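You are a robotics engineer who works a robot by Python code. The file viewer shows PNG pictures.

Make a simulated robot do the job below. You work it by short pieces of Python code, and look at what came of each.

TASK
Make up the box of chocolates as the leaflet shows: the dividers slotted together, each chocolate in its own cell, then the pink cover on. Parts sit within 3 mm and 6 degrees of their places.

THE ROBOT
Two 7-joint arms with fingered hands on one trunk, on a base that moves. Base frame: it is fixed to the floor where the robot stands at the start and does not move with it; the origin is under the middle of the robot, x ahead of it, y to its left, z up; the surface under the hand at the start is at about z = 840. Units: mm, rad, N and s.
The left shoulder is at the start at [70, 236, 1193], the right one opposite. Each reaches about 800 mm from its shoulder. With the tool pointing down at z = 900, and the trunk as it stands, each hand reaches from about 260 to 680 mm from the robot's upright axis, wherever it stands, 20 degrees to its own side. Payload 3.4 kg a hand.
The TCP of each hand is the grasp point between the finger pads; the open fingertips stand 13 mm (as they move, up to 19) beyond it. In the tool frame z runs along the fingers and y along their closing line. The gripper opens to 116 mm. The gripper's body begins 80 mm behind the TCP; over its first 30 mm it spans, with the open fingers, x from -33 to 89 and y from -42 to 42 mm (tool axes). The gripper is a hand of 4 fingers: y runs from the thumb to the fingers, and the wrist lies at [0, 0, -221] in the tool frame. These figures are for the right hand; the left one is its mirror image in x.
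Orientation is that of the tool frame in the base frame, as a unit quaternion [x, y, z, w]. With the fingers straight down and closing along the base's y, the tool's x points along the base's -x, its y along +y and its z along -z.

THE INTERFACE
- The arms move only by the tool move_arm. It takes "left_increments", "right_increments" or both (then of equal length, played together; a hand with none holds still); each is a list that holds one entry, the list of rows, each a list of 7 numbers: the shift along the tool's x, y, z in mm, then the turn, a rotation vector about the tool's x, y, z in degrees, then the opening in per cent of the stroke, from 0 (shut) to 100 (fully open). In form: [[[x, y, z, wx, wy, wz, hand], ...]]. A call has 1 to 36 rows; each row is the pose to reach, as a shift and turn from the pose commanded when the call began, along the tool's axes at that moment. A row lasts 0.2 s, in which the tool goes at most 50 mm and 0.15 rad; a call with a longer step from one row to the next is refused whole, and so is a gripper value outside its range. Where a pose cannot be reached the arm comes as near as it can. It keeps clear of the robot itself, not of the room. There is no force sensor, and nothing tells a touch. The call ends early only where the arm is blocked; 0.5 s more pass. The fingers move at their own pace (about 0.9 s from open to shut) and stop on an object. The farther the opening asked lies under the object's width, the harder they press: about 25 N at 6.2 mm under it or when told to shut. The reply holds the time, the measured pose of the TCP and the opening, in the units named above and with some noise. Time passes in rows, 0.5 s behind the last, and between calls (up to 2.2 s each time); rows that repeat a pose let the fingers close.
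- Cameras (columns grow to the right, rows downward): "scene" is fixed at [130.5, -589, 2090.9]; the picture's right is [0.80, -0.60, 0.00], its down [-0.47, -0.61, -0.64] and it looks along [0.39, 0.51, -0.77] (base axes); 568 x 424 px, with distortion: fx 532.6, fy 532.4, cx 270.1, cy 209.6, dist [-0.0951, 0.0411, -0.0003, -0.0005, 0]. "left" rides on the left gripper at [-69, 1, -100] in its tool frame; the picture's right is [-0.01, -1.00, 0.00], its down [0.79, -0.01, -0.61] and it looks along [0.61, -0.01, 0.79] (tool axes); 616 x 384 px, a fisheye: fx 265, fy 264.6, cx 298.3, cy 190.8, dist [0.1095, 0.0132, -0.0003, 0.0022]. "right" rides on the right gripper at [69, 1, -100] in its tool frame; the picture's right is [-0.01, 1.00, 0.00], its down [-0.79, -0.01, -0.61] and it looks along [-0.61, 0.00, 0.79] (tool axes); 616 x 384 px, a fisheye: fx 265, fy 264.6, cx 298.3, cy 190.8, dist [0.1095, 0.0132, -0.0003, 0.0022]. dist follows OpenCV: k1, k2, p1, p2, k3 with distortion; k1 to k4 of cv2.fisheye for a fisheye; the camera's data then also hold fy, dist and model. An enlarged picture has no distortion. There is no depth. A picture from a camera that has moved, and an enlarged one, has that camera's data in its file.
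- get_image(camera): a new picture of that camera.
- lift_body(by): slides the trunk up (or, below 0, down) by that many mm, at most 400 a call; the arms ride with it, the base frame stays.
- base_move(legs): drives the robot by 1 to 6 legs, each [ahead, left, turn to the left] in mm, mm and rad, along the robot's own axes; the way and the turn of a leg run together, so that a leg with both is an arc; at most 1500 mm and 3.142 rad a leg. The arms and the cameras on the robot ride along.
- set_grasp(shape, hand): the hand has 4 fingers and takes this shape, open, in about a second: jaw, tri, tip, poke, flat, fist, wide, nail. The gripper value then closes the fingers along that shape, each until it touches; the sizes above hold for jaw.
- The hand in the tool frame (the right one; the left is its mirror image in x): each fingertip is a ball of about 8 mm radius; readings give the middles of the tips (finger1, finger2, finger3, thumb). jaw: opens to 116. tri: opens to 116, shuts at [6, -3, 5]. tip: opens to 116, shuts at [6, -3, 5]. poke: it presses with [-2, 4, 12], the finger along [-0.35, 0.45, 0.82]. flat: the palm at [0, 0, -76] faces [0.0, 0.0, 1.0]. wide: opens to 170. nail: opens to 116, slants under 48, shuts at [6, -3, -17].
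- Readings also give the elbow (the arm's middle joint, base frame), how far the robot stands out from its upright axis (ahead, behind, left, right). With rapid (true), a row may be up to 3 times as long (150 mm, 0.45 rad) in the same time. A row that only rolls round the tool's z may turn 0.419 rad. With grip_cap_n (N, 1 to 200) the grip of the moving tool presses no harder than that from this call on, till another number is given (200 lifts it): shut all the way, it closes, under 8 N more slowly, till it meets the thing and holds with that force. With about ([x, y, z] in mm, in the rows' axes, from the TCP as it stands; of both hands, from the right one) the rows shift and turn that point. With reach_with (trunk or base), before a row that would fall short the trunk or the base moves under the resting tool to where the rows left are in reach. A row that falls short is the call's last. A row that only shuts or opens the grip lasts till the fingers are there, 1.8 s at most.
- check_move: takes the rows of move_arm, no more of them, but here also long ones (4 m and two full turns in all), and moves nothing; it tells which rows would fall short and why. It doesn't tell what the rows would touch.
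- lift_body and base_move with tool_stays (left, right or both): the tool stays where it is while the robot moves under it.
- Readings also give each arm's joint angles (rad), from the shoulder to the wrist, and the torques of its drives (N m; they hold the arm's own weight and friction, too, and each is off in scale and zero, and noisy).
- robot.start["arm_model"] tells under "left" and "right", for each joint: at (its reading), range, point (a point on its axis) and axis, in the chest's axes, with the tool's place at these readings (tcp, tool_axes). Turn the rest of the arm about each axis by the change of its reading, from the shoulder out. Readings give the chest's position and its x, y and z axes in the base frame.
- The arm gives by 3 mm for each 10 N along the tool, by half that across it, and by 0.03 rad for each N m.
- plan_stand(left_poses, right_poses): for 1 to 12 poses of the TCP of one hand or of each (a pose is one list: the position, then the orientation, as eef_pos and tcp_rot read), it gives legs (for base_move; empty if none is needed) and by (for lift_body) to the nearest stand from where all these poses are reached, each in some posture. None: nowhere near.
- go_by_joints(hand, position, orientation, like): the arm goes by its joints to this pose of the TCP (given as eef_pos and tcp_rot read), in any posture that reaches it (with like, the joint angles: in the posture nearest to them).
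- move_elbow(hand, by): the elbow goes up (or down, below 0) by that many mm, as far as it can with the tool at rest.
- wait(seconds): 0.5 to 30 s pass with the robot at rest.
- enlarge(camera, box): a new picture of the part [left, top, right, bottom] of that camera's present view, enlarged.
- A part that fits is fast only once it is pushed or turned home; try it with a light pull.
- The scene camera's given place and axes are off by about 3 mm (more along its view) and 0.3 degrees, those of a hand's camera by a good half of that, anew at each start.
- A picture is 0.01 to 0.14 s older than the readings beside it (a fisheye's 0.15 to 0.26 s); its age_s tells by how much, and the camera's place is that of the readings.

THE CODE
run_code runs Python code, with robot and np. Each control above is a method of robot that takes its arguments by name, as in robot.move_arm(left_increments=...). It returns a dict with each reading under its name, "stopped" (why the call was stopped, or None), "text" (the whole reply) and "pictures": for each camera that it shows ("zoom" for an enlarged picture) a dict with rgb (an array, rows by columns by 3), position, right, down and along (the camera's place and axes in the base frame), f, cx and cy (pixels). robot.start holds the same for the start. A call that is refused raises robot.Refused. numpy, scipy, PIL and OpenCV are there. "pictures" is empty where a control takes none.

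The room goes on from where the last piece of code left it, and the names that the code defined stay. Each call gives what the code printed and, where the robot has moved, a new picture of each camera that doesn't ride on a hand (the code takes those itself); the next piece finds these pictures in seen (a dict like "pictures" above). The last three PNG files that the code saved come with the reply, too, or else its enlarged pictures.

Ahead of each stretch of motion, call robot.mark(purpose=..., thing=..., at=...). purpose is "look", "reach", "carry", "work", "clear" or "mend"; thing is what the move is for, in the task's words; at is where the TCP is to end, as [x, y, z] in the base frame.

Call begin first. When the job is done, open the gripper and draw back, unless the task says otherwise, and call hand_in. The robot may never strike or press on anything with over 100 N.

Request:
begin()

```text
The code runs in /workdir/runs/start0.
time: 0.0
left_eef_pos: [327.6, 375.7, 1076.7]
left_tcp_rot: [0.001, 1.0, 0.001, 0.0]
left_opening: 116.0
left_shape: jaw
left_fingertips: [[-18.4, 65.2, 5.4], [18.5, 65.3, 5.5], [19.3, -65.4, 4.5], [-19.1, -66.2, 5.9]]
left_joint angles: [-0.223, 1.419, 0.674, 2.224, 1.728, -2.016, 2.189]
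left_joint torques: [3.96, 8.3, 4.18, -0.99, 0.14, -0.06, 0.06]
left_elbow: [85.2, 509.5, 1164.4]
right_eef_pos: [531.1, 11.9, 1177.0]
right_tcp_rot: [-0.001, 1.0, -0.002, -0.001]
right_opening: 115.9
right_shape: jaw
right_fingertips: [[19.1, 65.6, 5.1], [-18.5, 65.8, 5.3], [-18.9, -66.0, 4.2], [18.8, -66.2, 4.6]]
right_joint angles: [2.115, -0.087, -1.862, 0.731, -0.965, 1.761, 2.367]
right_joint torques: [13.32, 2.51, 2.85, -2.69, -0.07, 0.01, 0.0]
right_elbow: [304.5, -186.5, 1330.0]
trunk travel left (down, up): [-700.0, 240.0]
robot x, y, heading: [0.8, -3.0, 0.0]
stands out: [582.0, 263.0, 579.0, 291.0]
chest position: [2.8, 2.4, 1191.4]
chest axes: [[1.0, 0.0, -0.0024], [0.0, 1.0, -0.0017], [0.0024, 0.0017, 1.0]]
at 0 s; pictures: scene
```

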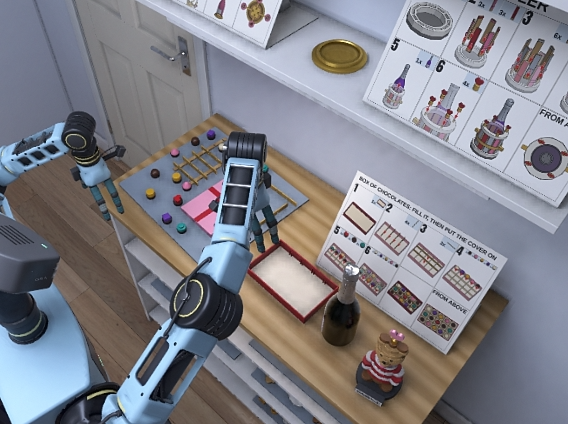

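```python
from PIL import Image
import cv2
def save(p,name,s=1):
    im=Image.fromarray(np.asarray(p['rgb']).astype(np.uint8))
    if s!=1: im=im.resize((int(im.width*s),int(im.height*s)),Image.LANCZOS)
    im.save(name)
print(robot.start.keys())
r=robot.enlarge(camera='scene',box=[310,165,510,360]); print(r['text']); z=r['pictures']['zoom']; print({k:v for k,v in z.items() if k!='rgb'}, z['rgb'].shape); save(z,'leaf.png')
r=robot.get_image(camera='right'); pr=r['pictures']['right']; save(pr,'r.png',2); print({k:v for k,v in pr.items() if k!='rgb'})
r=robot.get_image(camera='left'); pl=r['pictures']['left'];save(pl,'l.png',2)
print(robot.start['arm_model'])
```

```text
dict_keys(['stopped', 'text', 'time', 'left_eef_pos', 'left_tcp_rot', 'left_opening', 'left_shape', 'left_fingertips', 'left_joint angles', 'left_joint torques', 'left_elbow', 'right_eef_pos', 'right_tcp_rot', 'right_opening', 'right_shape', 'right_fingertips', 'right_joint angles', 'right_joint torques', 'right_elbow', 'trunk travel left (down, up)', 'robot x, y, heading', 'stands out', 'chest position', 'chest axes', 'pictures', 'arm_model'])
2.11 times; it has an f, cx and cy of its own
{'position': array([ 130.5, -589. , 2090.9]), 'right': array([ 0.7966, -0.6044,  0.    ]), 'down': array([-0.4655, -0.6135, -0.638 ]), 'along': array([ 0.3856,  0.5082, -0.77  ]), 'f': 1122.6, 'cx': -17.7, 'cy': 95.7, 'age_s': 0.041} (421, 568, 3)
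{'position': array([ 462.4,   11.7, 1276.8]), 'right': array([0.0086, 1.    , 0.    ]), 'down': array([ 0.7961, -0.0069,  0.605 ]), 'along': array([ 0.605 , -0.0051, -0.7962]), 'f': 265.0, 'cx': 298.3, 'cy': 190.8, 'fy': 264.6, 'dist': array([ 0.1095,  0.0132, -0.0003,  0.0022]), 'model': 'fisheye', 'age_s': 0.173}
{'left': {'at': [-0.22305, 1.41825, 0.67387, 2.22285, 1.72718, -2.01533, 2.18864], 'range': [[-1.15192, 2.96706], [-0.40143, 2.56563], [-2.56563, 2.56563], [0.03491, 2.51327], [-2.86234, 2.86234], [-2.00713, 2.00713], [-3.00197, 3.00197]], 'point': [[67.2, 167.2, 0.5], [67.2, 234.1, 0.6], [64.4, 315.2, -11.4], [83.8, 507.2, -27.1], [169.9, 480.4, 19.0], [321.3, 372.0, 108.0], [321.5, 372.2, 53.0]], 'axis': [[0.0, -1.0, -0.0017], [0.9757, 0.0004, -0.2189], [0.0333, -0.9886, 0.1467], [0.4398, -0.1173, -0.8904], [-0.7336, 0.5251, -0.4315], [-0.5803, -0.8144, -0.0044], [-0.004, -0.0026, 1.0]], 'slides': [False, False, False, False, False, False, False], 'tcp': [322.1, 372.6, -113.4], 'tool_axes': [[-1.0, 0.0013, -0.004], [0.0013, 1.0, 0.0026], [0.004, 0.0026, -1.0]]}, 'right': {'at': [2.11551, -0.08657, -1.86262, 0.73077, -0.96429, 1.76191, 2.36667], 'range': [[-1.15192, 2.96706], [-0.40143, 2.56563], [-2.56563, 2.56563], [0.03491, 2.51327], [-2.86234, 2.86234], [-2.00713, 2.00713], [-3.00197, 3.00197]], 'point': [[67.2, -171.2, 0.0], [67.2, -238.1, -0.1], [137.0, -231.0, 42.4], [302.1, -187.3, 133.4], [383.4, -137.9, 168.3], [525.0, 6.7, 208.4], [525.2, 6.9, 153.4]], 'axis': [[0.0, -1.0, -0.0017], [0.5202, 0.0014, -0.8541], [0.8509, 0.0857, 0.5184], [-0.5194, 0.2854, 0.8054], [0.6862, 0.701, 0.1942], [-0.7144, 0.6997, -0.001], [0.0038, 0.0024, -1.0]], 'slides': [False, False, False, False, False, False, False], 'tcp': [525.8, 7.3, -13.0], 'tool_axes': [[-1.0, 0.0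, -0.0038], [0.0, 1.0, 0.0024], [0.0038, 0.0024, -1.0]]}}
at 0 s; pictures: leaf.png, r.png, l.png
```

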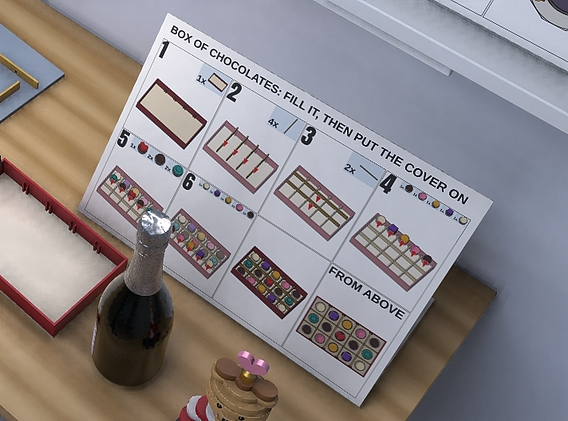

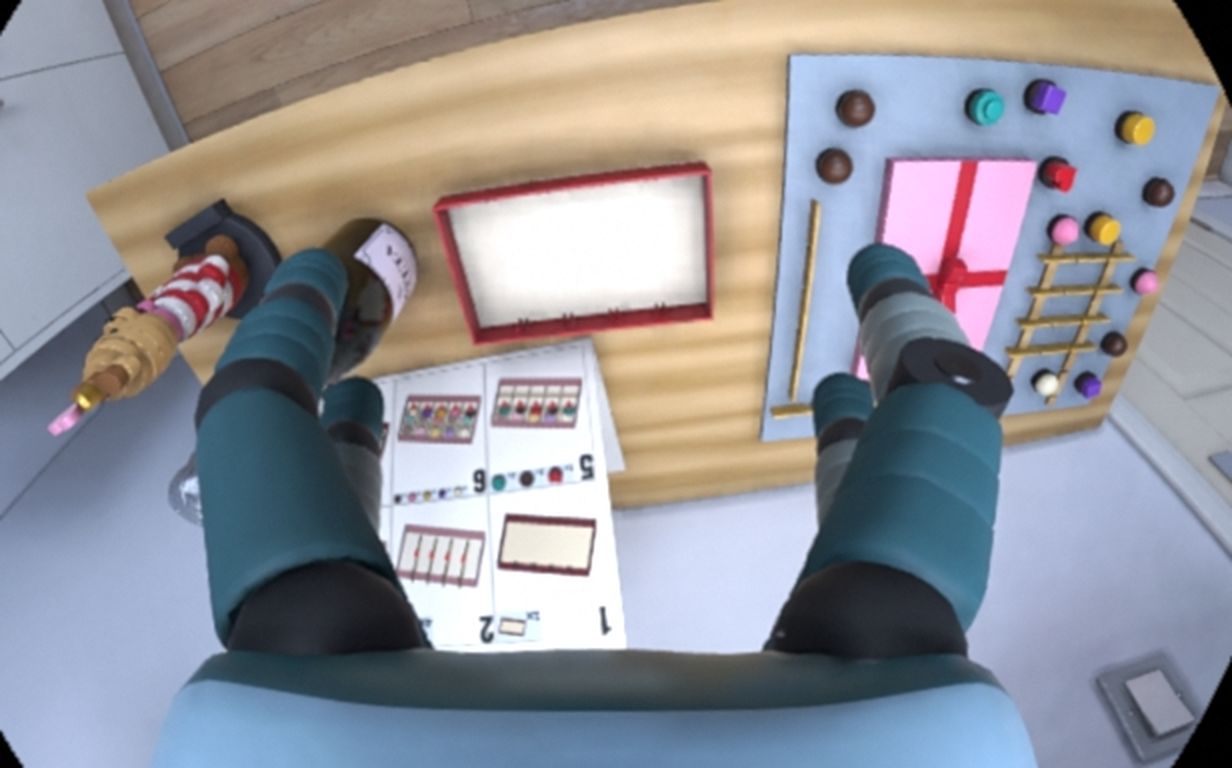

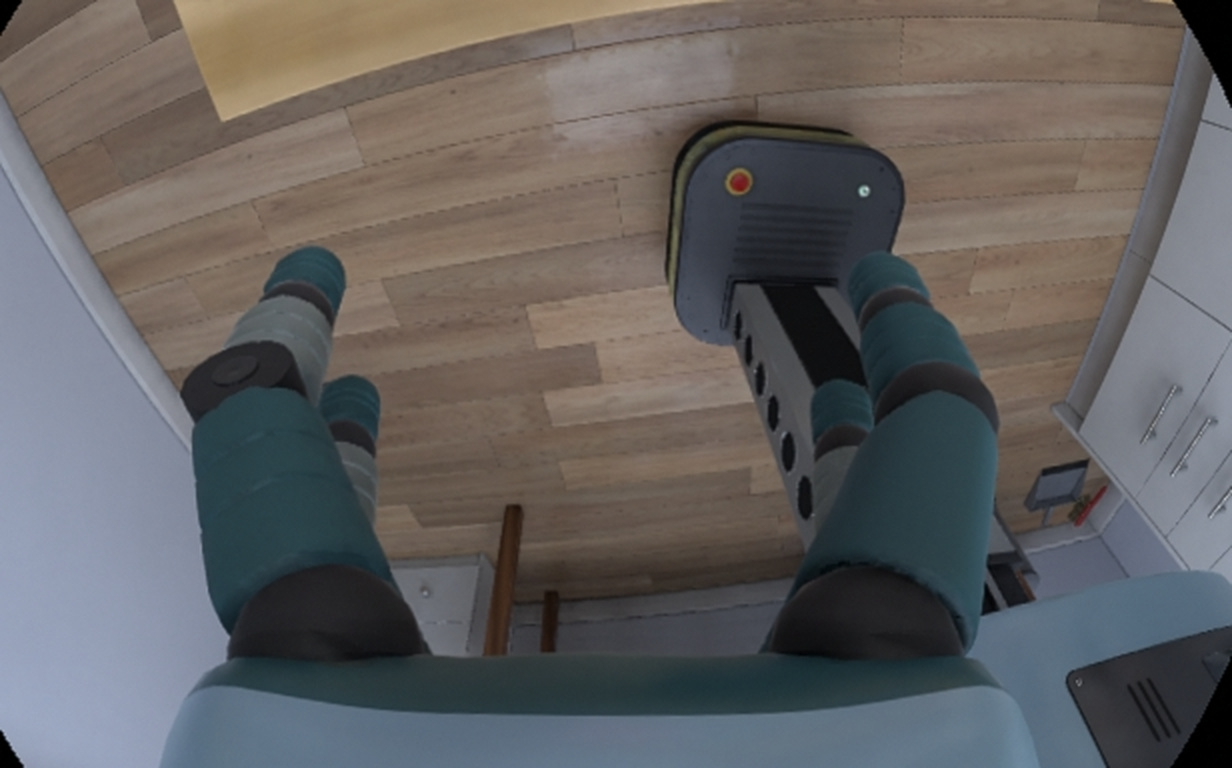

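```python
def zoom(cam,box,name=None,s=1):
    r=robot.enlarge(camera=cam,box=list(box)); z=r['pictures']['zoom']
    if name: save(z,name,s)
    return z
zoom('scene',[335,190,430,262],'a.png',2)
zoom('scene',[400,225,495,300],'b.png',2)
zoom('scene',[380,270,475,345],'c.png',2)
```

```text
at 0 s; pictures: a.png, b.png, c.png
```

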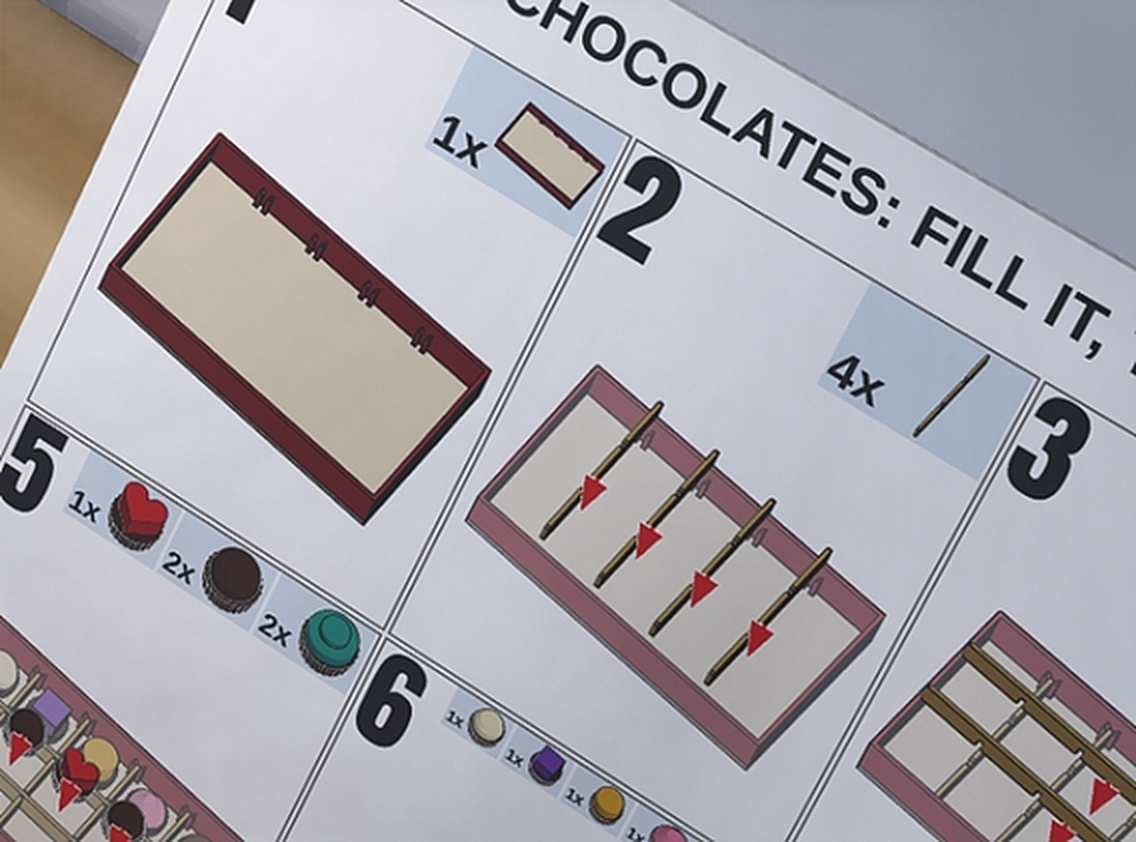

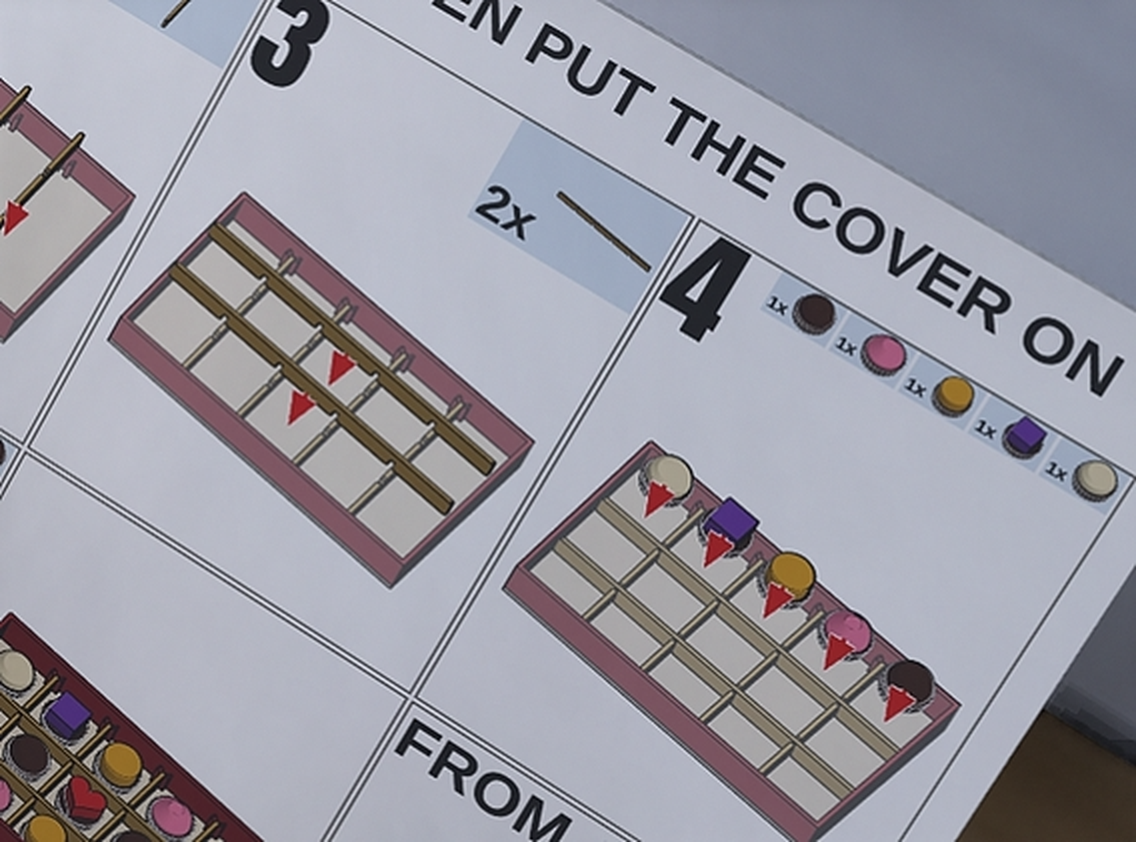

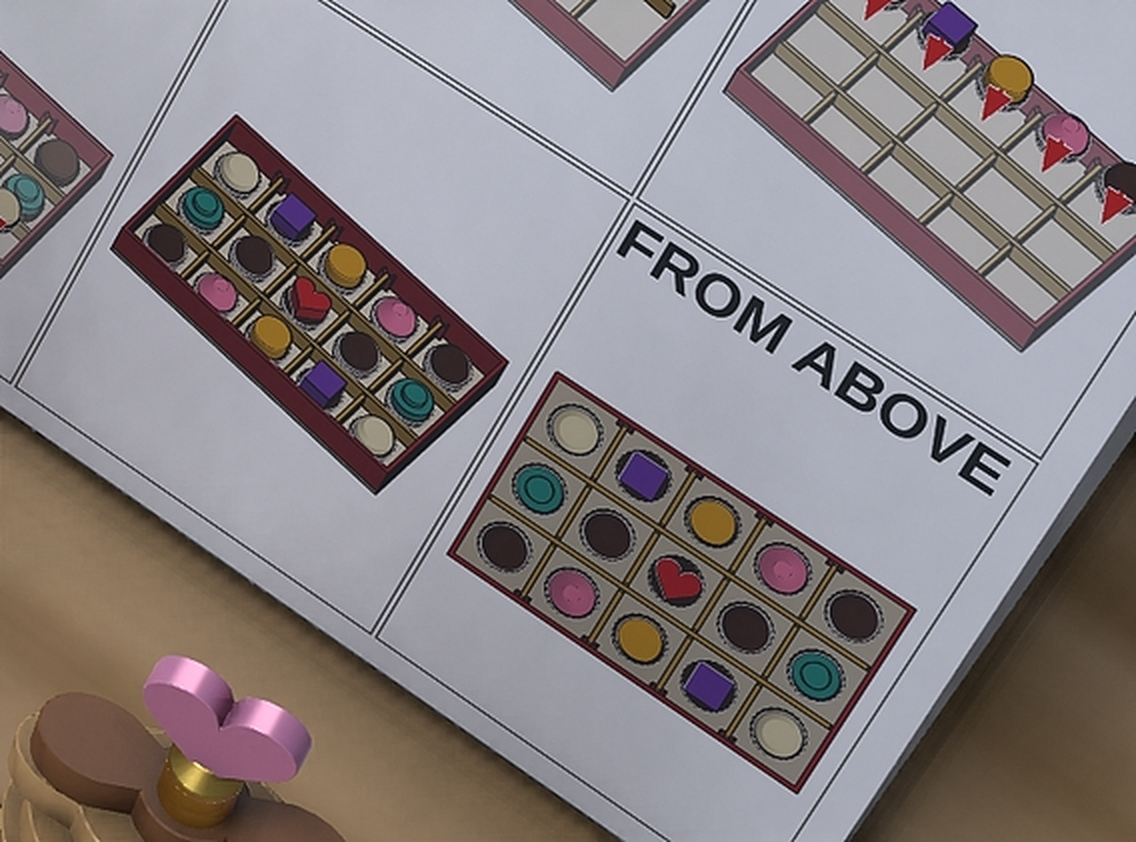

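```python
zoom('scene',[120,115,320,265],'a.png',2)
zoom('right',[370,10,616,230],'b.png',2)
zoom('scene',[415,295,465,345],'c.png',2)
```

```text
at 0 s; pictures: a.png, b.png, c.png
```

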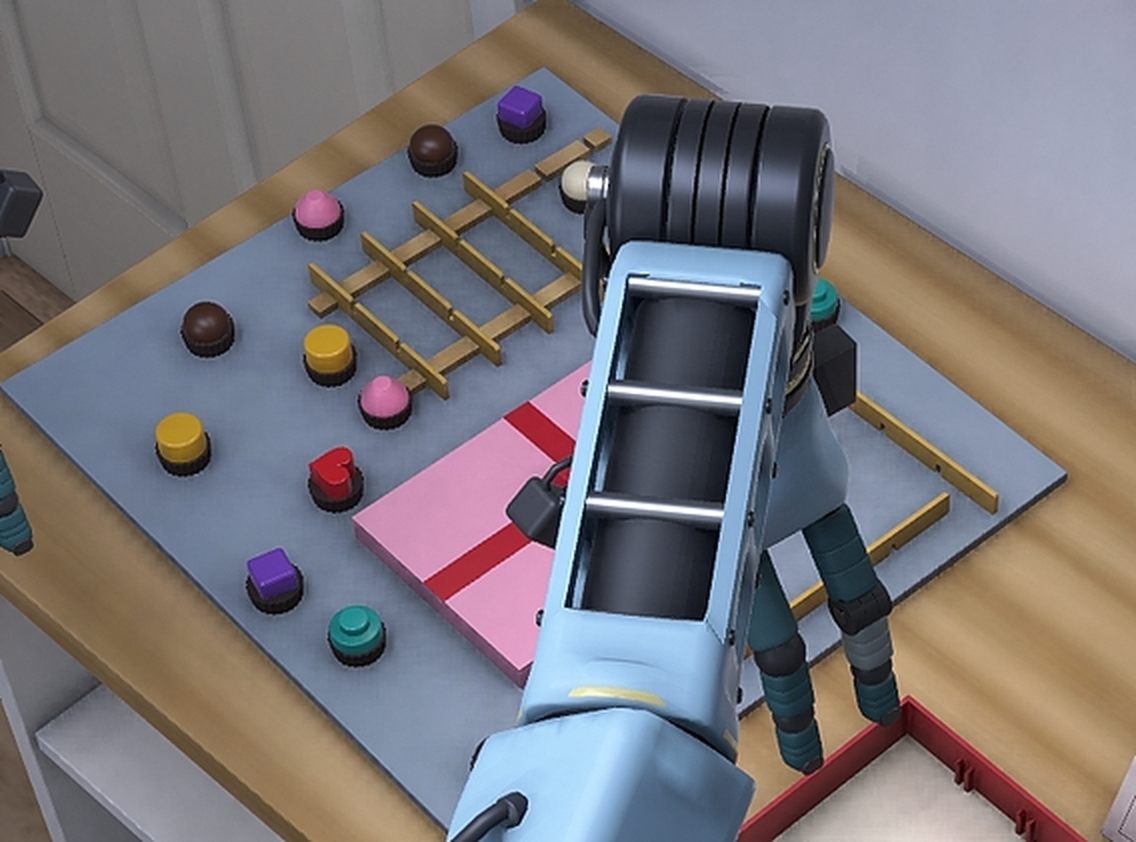

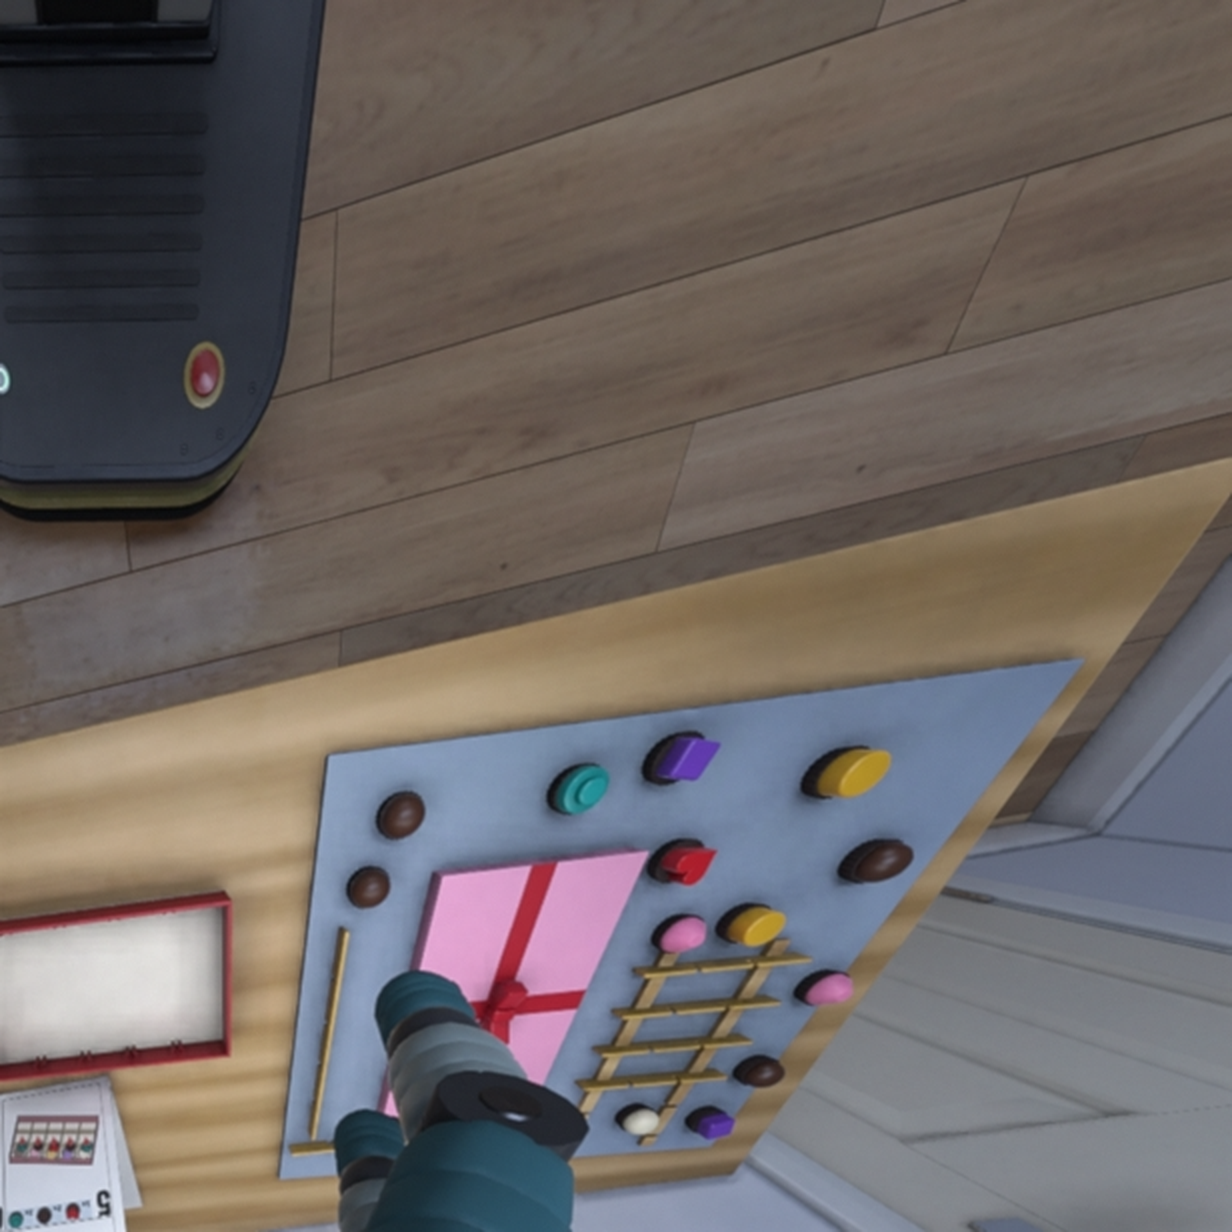

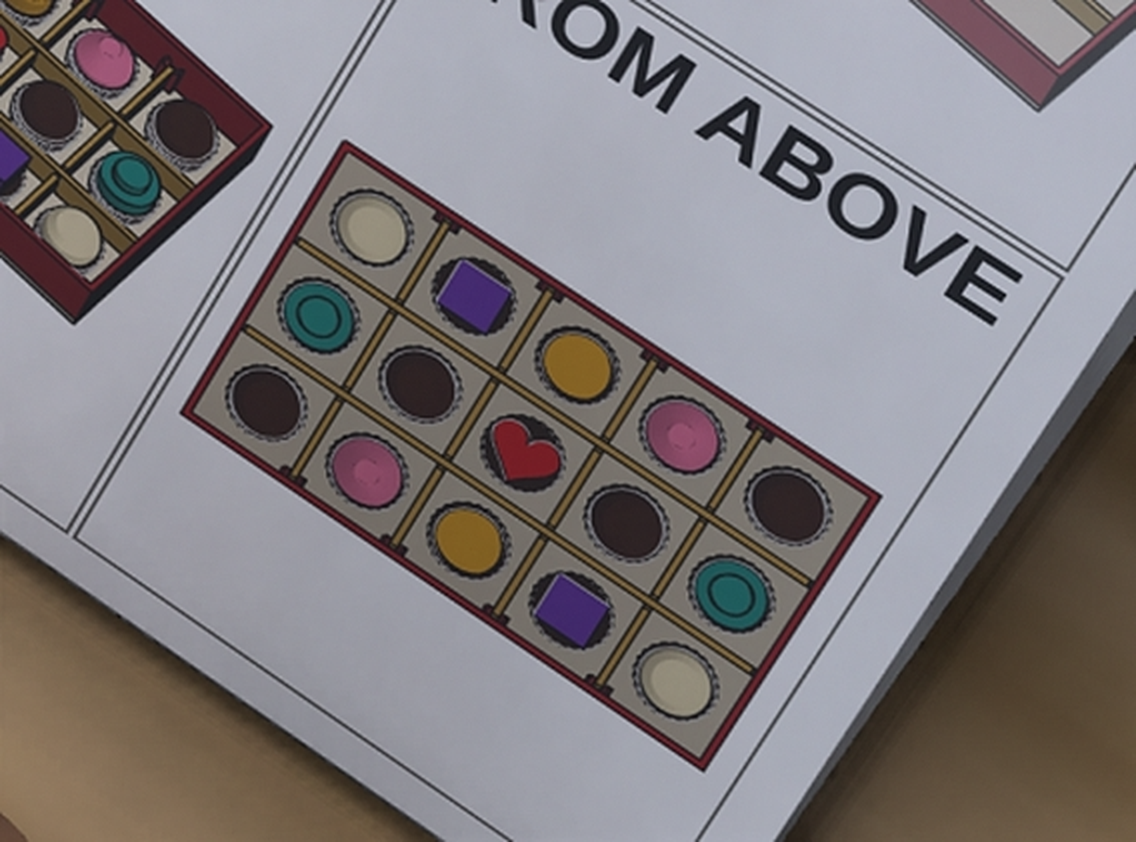

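```python
from scipy.spatial.transform import Rotation as Rot
def camR(p): 
    M=np.array([p['right'],p['down'],p['along']],float)
    U,S,Vt=np.linalg.svd(M); return U@Vt
def proj(p,P):
    P=np.asarray(P,float); sh=P.shape[:-1]
    c=(P.reshape(-1,3)-p['position'])@camR(p).T
    f=p['f']; fy=p.get('fy',f)
    if p.get('model')=='fisheye':
        r=np.hypot(c[:,0],c[:,1])+1e-12; th=np.arctan2(r,c[:,2]); k=p['dist']
        td=th*(1+k[0]*th**2+k[1]*th**4+k[2]*th**6+k[3]*th**8)
        x=c[:,0]/r*td; y=c[:,1]/r*td
    else:
        x=c[:,0]/c[:,2]; y=c[:,1]/c[:,2]
        if p.get('dist') is not None:
            k1,k2,p1,p2,k3=p['dist']; r2=x*x+y*y; g=1+k1*r2+k2*r2*r2+k3*r2**3
            x,y=x*g+2*p1*x*y+p2*(r2+2*x*x), y*g+p1*(r2+2*y*y)+2*p2*x*y
    return np.stack([f*x+p['cx'],fy*y+p['cy']],-1).reshape(*sh,2)
def ray(p,uv):
    uv=np.asarray(uv,float).reshape(-1,2)
    f=p['f']; fy=p.get('fy',f)
    x=(uv[:,0]-p['cx'])/f; y=(uv[:,1]-p['cy'])/fy
    if p.get('model')=='fisheye':
        td=np.hypot(x,y)+1e-12; th=td.copy(); k=p['dist']
        for i in range(30):
            g=th*(1+k[0]*th**2+k[1]*th**4+k[2]*th**6+k[3]*th**8)-td
            dg=1+3*k[0]*th**2+5*k[1]*th**4+7*k[2]*th**6+9*k[3]*th**8
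            th-=g/dg
        c=np.stack([x/td*np.sin(th),y/td*np.sin(th),np.cos(th)],-1)
    else:
        if p.get('dist') is not None:
            u=cv2.undistortPoints(np.stack([x,y],-1).reshape(-1,1,2),np.eye(3),np.array(p['dist'])).reshape(-1,2); x,y=u[:,0],u[:,1]
        c=np.stack([x,y,np.ones_like(x)],-1); c/=np.linalg.norm(c,axis=1)[:,None]
    return c@camR(p)
def onz(p,uv,z):
    d=ray(p,uv); t=(z-p['position'][2])/d[:,2]
    return p['position']+d*t[:,None]
def tri(obs):
    A=np.zeros((3,3)); b=np.zeros(3); L=[]
    for p,uv in obs:
        d=ray(p,uv)[0]; M=np.eye(3)-np.outer(d,d); A+=M; b+=M@p['position']; L.append((M,p['position']))
    X=np.linalg.solve(A,b); return X,[round(float(np.linalg.norm(M@(X-o))),2) for M,o in L]
def ortho(p,x0,x1,y0,y1,z,s=2,name=None,grid=50):
    # picture: up=+x, left=+y
    xs=x1-(np.arange(int((x1-x0)*s))+.5)/s; ys=y1-(np.arange(int((y1-y0)*s))+.5)/s
    X,Y=np.meshgrid(xs,ys,indexing='ij'); P=np.stack([X,Y,np.full_like(X,z)],-1)
    uv=proj(p,P).astype(np.float32)
    im=cv2.remap(np.ascontiguousarray(p['rgb']).astype(np.uint8),uv[...,0],uv[...,1],cv2.INTER_CUBIC)
    if grid:
        im0=im.copy()
        for x in np.arange(np.ceil(x0/grid)*grid,x1,grid):
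            v=int(round((x1-x)*s-.5)); cv2.line(im,(0,v),(im.shape[1],v),(0,255,255),1)
        for y in np.arange(np.ceil(y0/grid)*grid,y1,grid):
            u=int(round((y1-y)*s-.5)); cv2.line(im,(u,0),(u,im.shape[0]),(0,255,255),1)
        im=cv2.addWeighted(im,.35,im0,.65,0)
        for x in np.arange(np.ceil(x0/grid)*grid,x1,grid):
            v=int(round((x1-x)*s-.5)); cv2.putText(im,'%d'%x,(2,v-2),0,.4,(0,0,255),1)
        for y in np.arange(np.ceil(y0/grid)*grid,y1,grid):
            u=int(round((y1-y)*s-.5)); cv2.putText(im,'%d'%y,(u+2,12),0,.4,(0,0,255),1)
    if name: Image.fromarray(im).save(name)
    return im
S0=robot.start['pictures']['scene']; print({k:v for k,v in S0.items() if k!='rgb'})
zs=zoom('scene',[110,110,370,330])
zr=zoom('right',[380,20,616,230]); print({k:v for k,v in zr.items() if k!='rgb'})
ortho(zs,330,850,-200,600,843,1.6,'a.png')
ortho(pr,330,850,-200,600,843,1.6,'b.png')
```

```text
{'position': array([ 130.5, -589. , 2090.9]), 'right': array([ 0.7966, -0.6044,  0.    ]), 'down': array([-0.4655, -0.6135, -0.638 ]), 'along': array([ 0.3856,  0.5082, -0.77  ]), 'f': 532.6, 'cx': 270.1, 'cy': 209.6, 'fy': 532.4, 'dist': array([-0.0951,  0.0411, -0.0003, -0.0005,  0.    ]), 'model': 'radial', 'age_s': 0.041}
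{'position': array([ 462.4,   11.7, 1276.8]), 'right': array([0.0086, 1.    , 0.    ]), 'down': array([ 0.7961, -0.0069,  0.605 ]), 'along': array([ 0.605 , -0.0051, -0.7962]), 'f': 260.8, 'cx': 56.5, 'cy': 559.1, 'age_s': 0.173}
at 0 s; pictures: a.png, b.png
```

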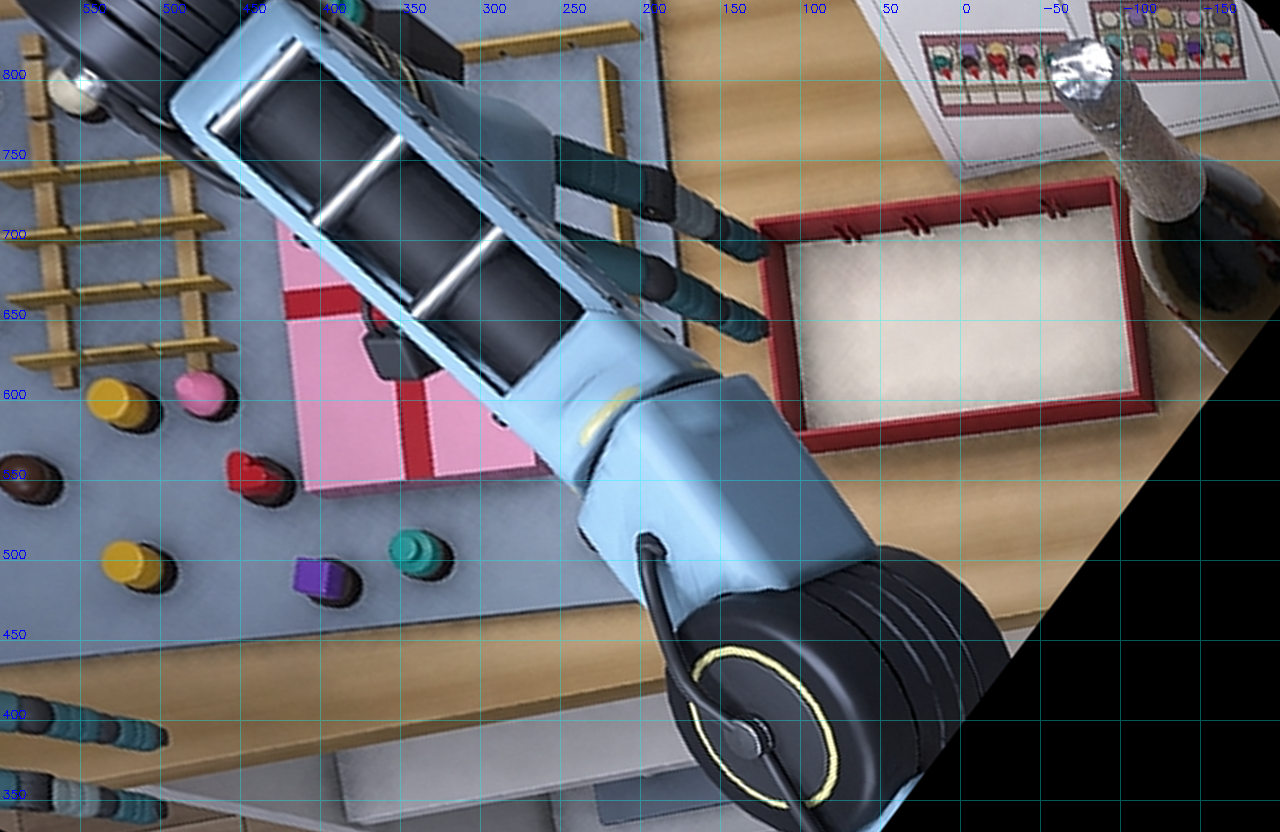

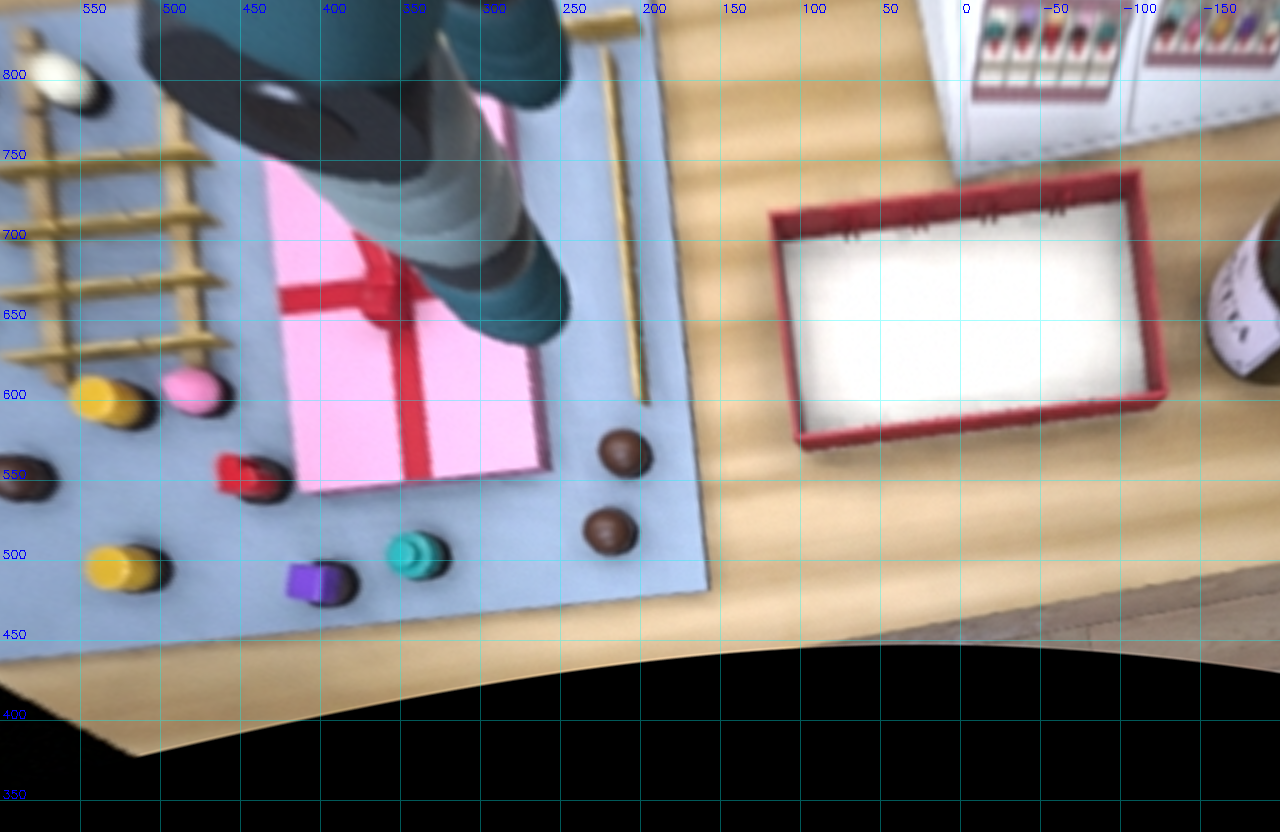

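```python
z1=zoom('scene',[165,130,235,195],'a.png',2)
z2=zoom('scene',[250,170,315,235],'b.png',2)
z3=zoom('scene',[245,232,345,327],'c.png',2)
for z in (z1,z2,z3): print(z['f'],z['cx'],z['cy'],z['rgb'].shape)
```

```text
3427.8 736.9 515.0 (421, 568, 3)
3446.2 203.3 256.6 (421, 568, 3)
2342.5 173.4 -98.9 (421, 568, 3)
at 0 s; pictures: a.png, b.png, c.png
```

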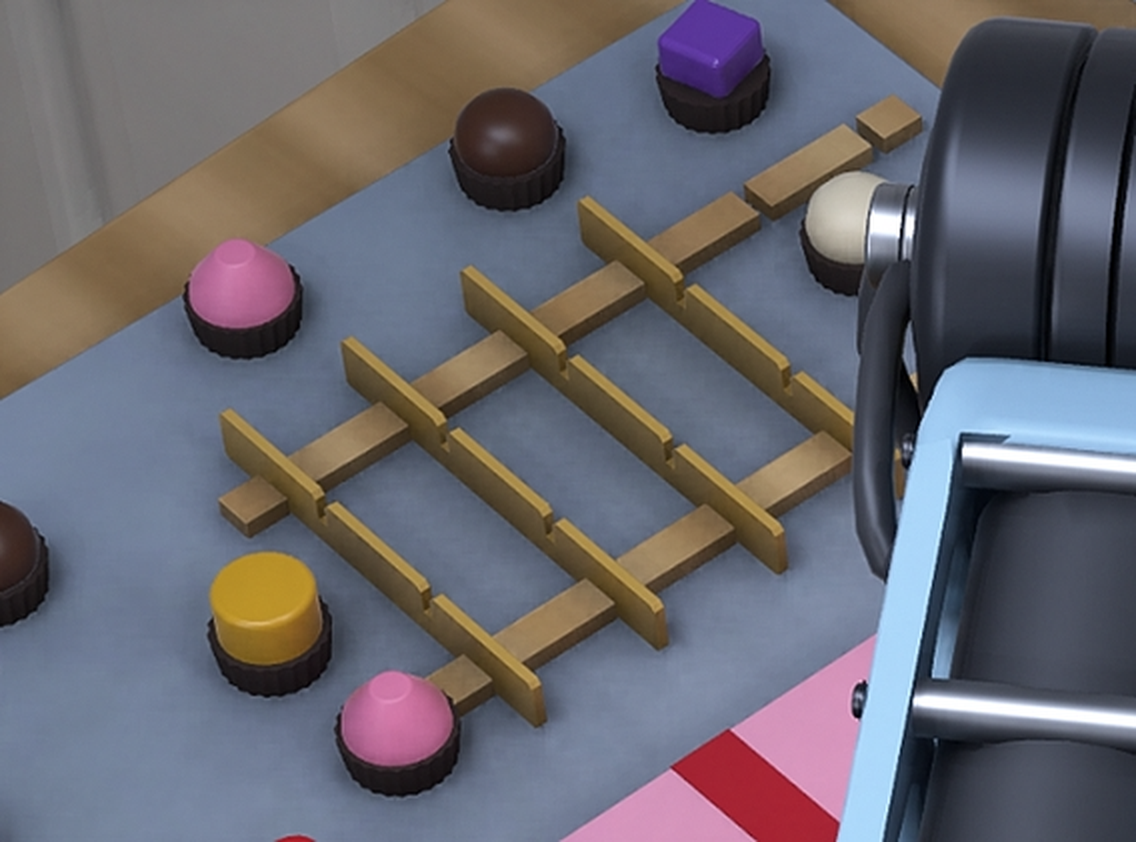

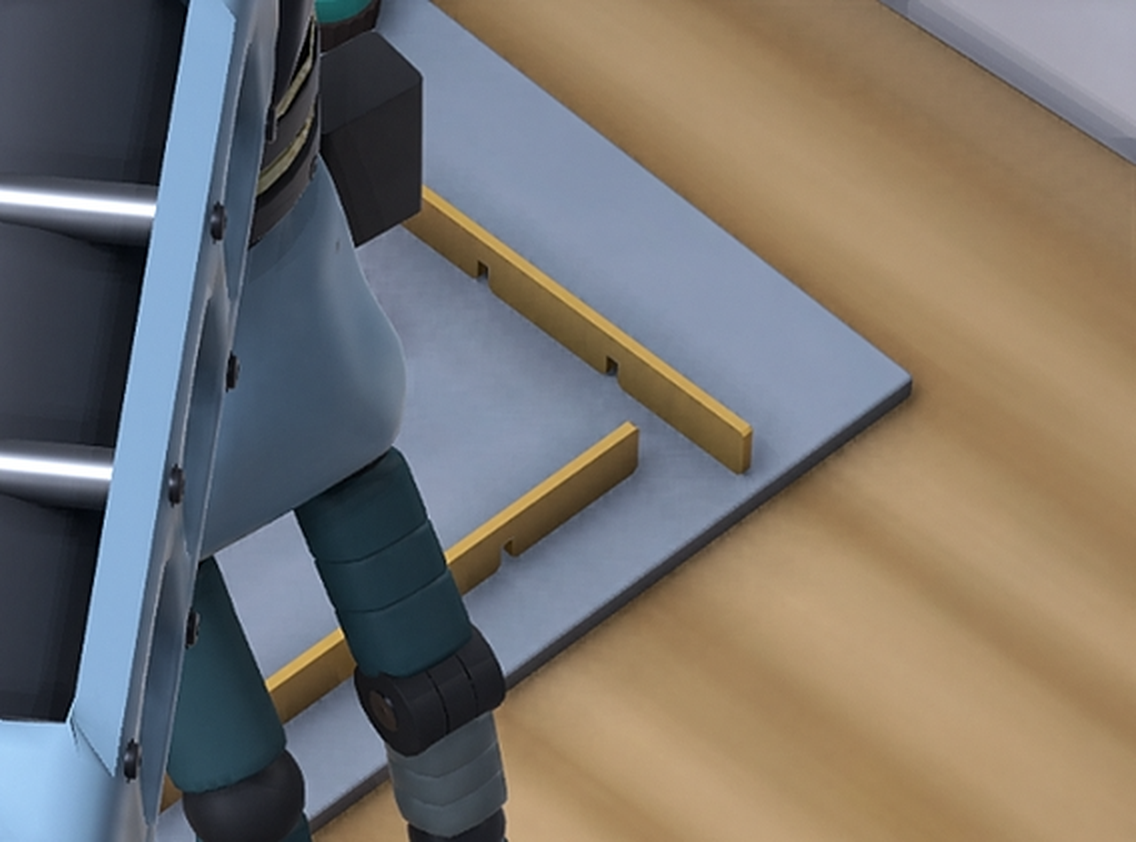

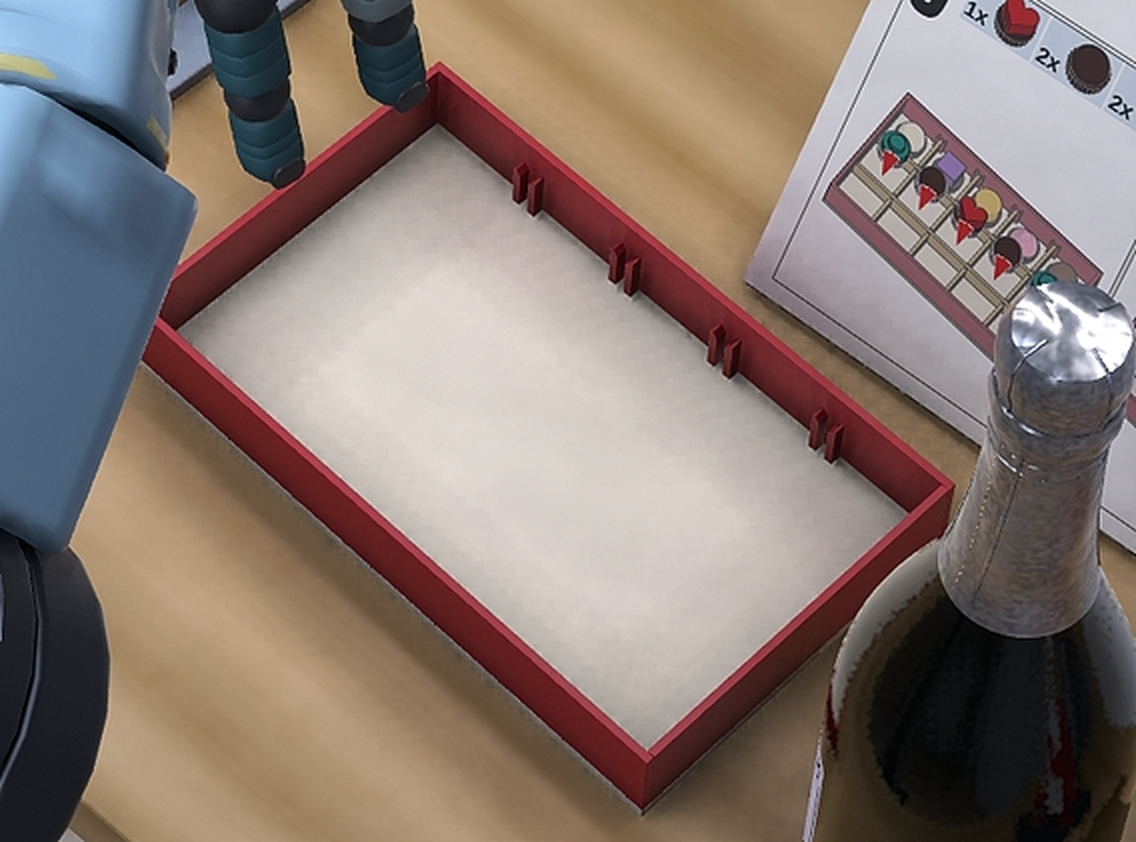

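```python
z4=zoom('right',[208,70,368,180],'a.png',2)
z5=zoom('right',[490,90,590,210],'b.png',2)
z6=zoom('right',[375,40,455,225],'c.png',2)
for z in (z4,z5,z6): print(z['f'],z['cx'],z['cy'],z['rgb'].shape)
```

```text
951.5 349.3 561.2 (616, 616, 3)
824.2 -675.5 490.4 (616, 616, 3)
759.7 -68.7 508.9 (616, 616, 3)
at 0 s; pictures: a.png, b.png, c.png
```

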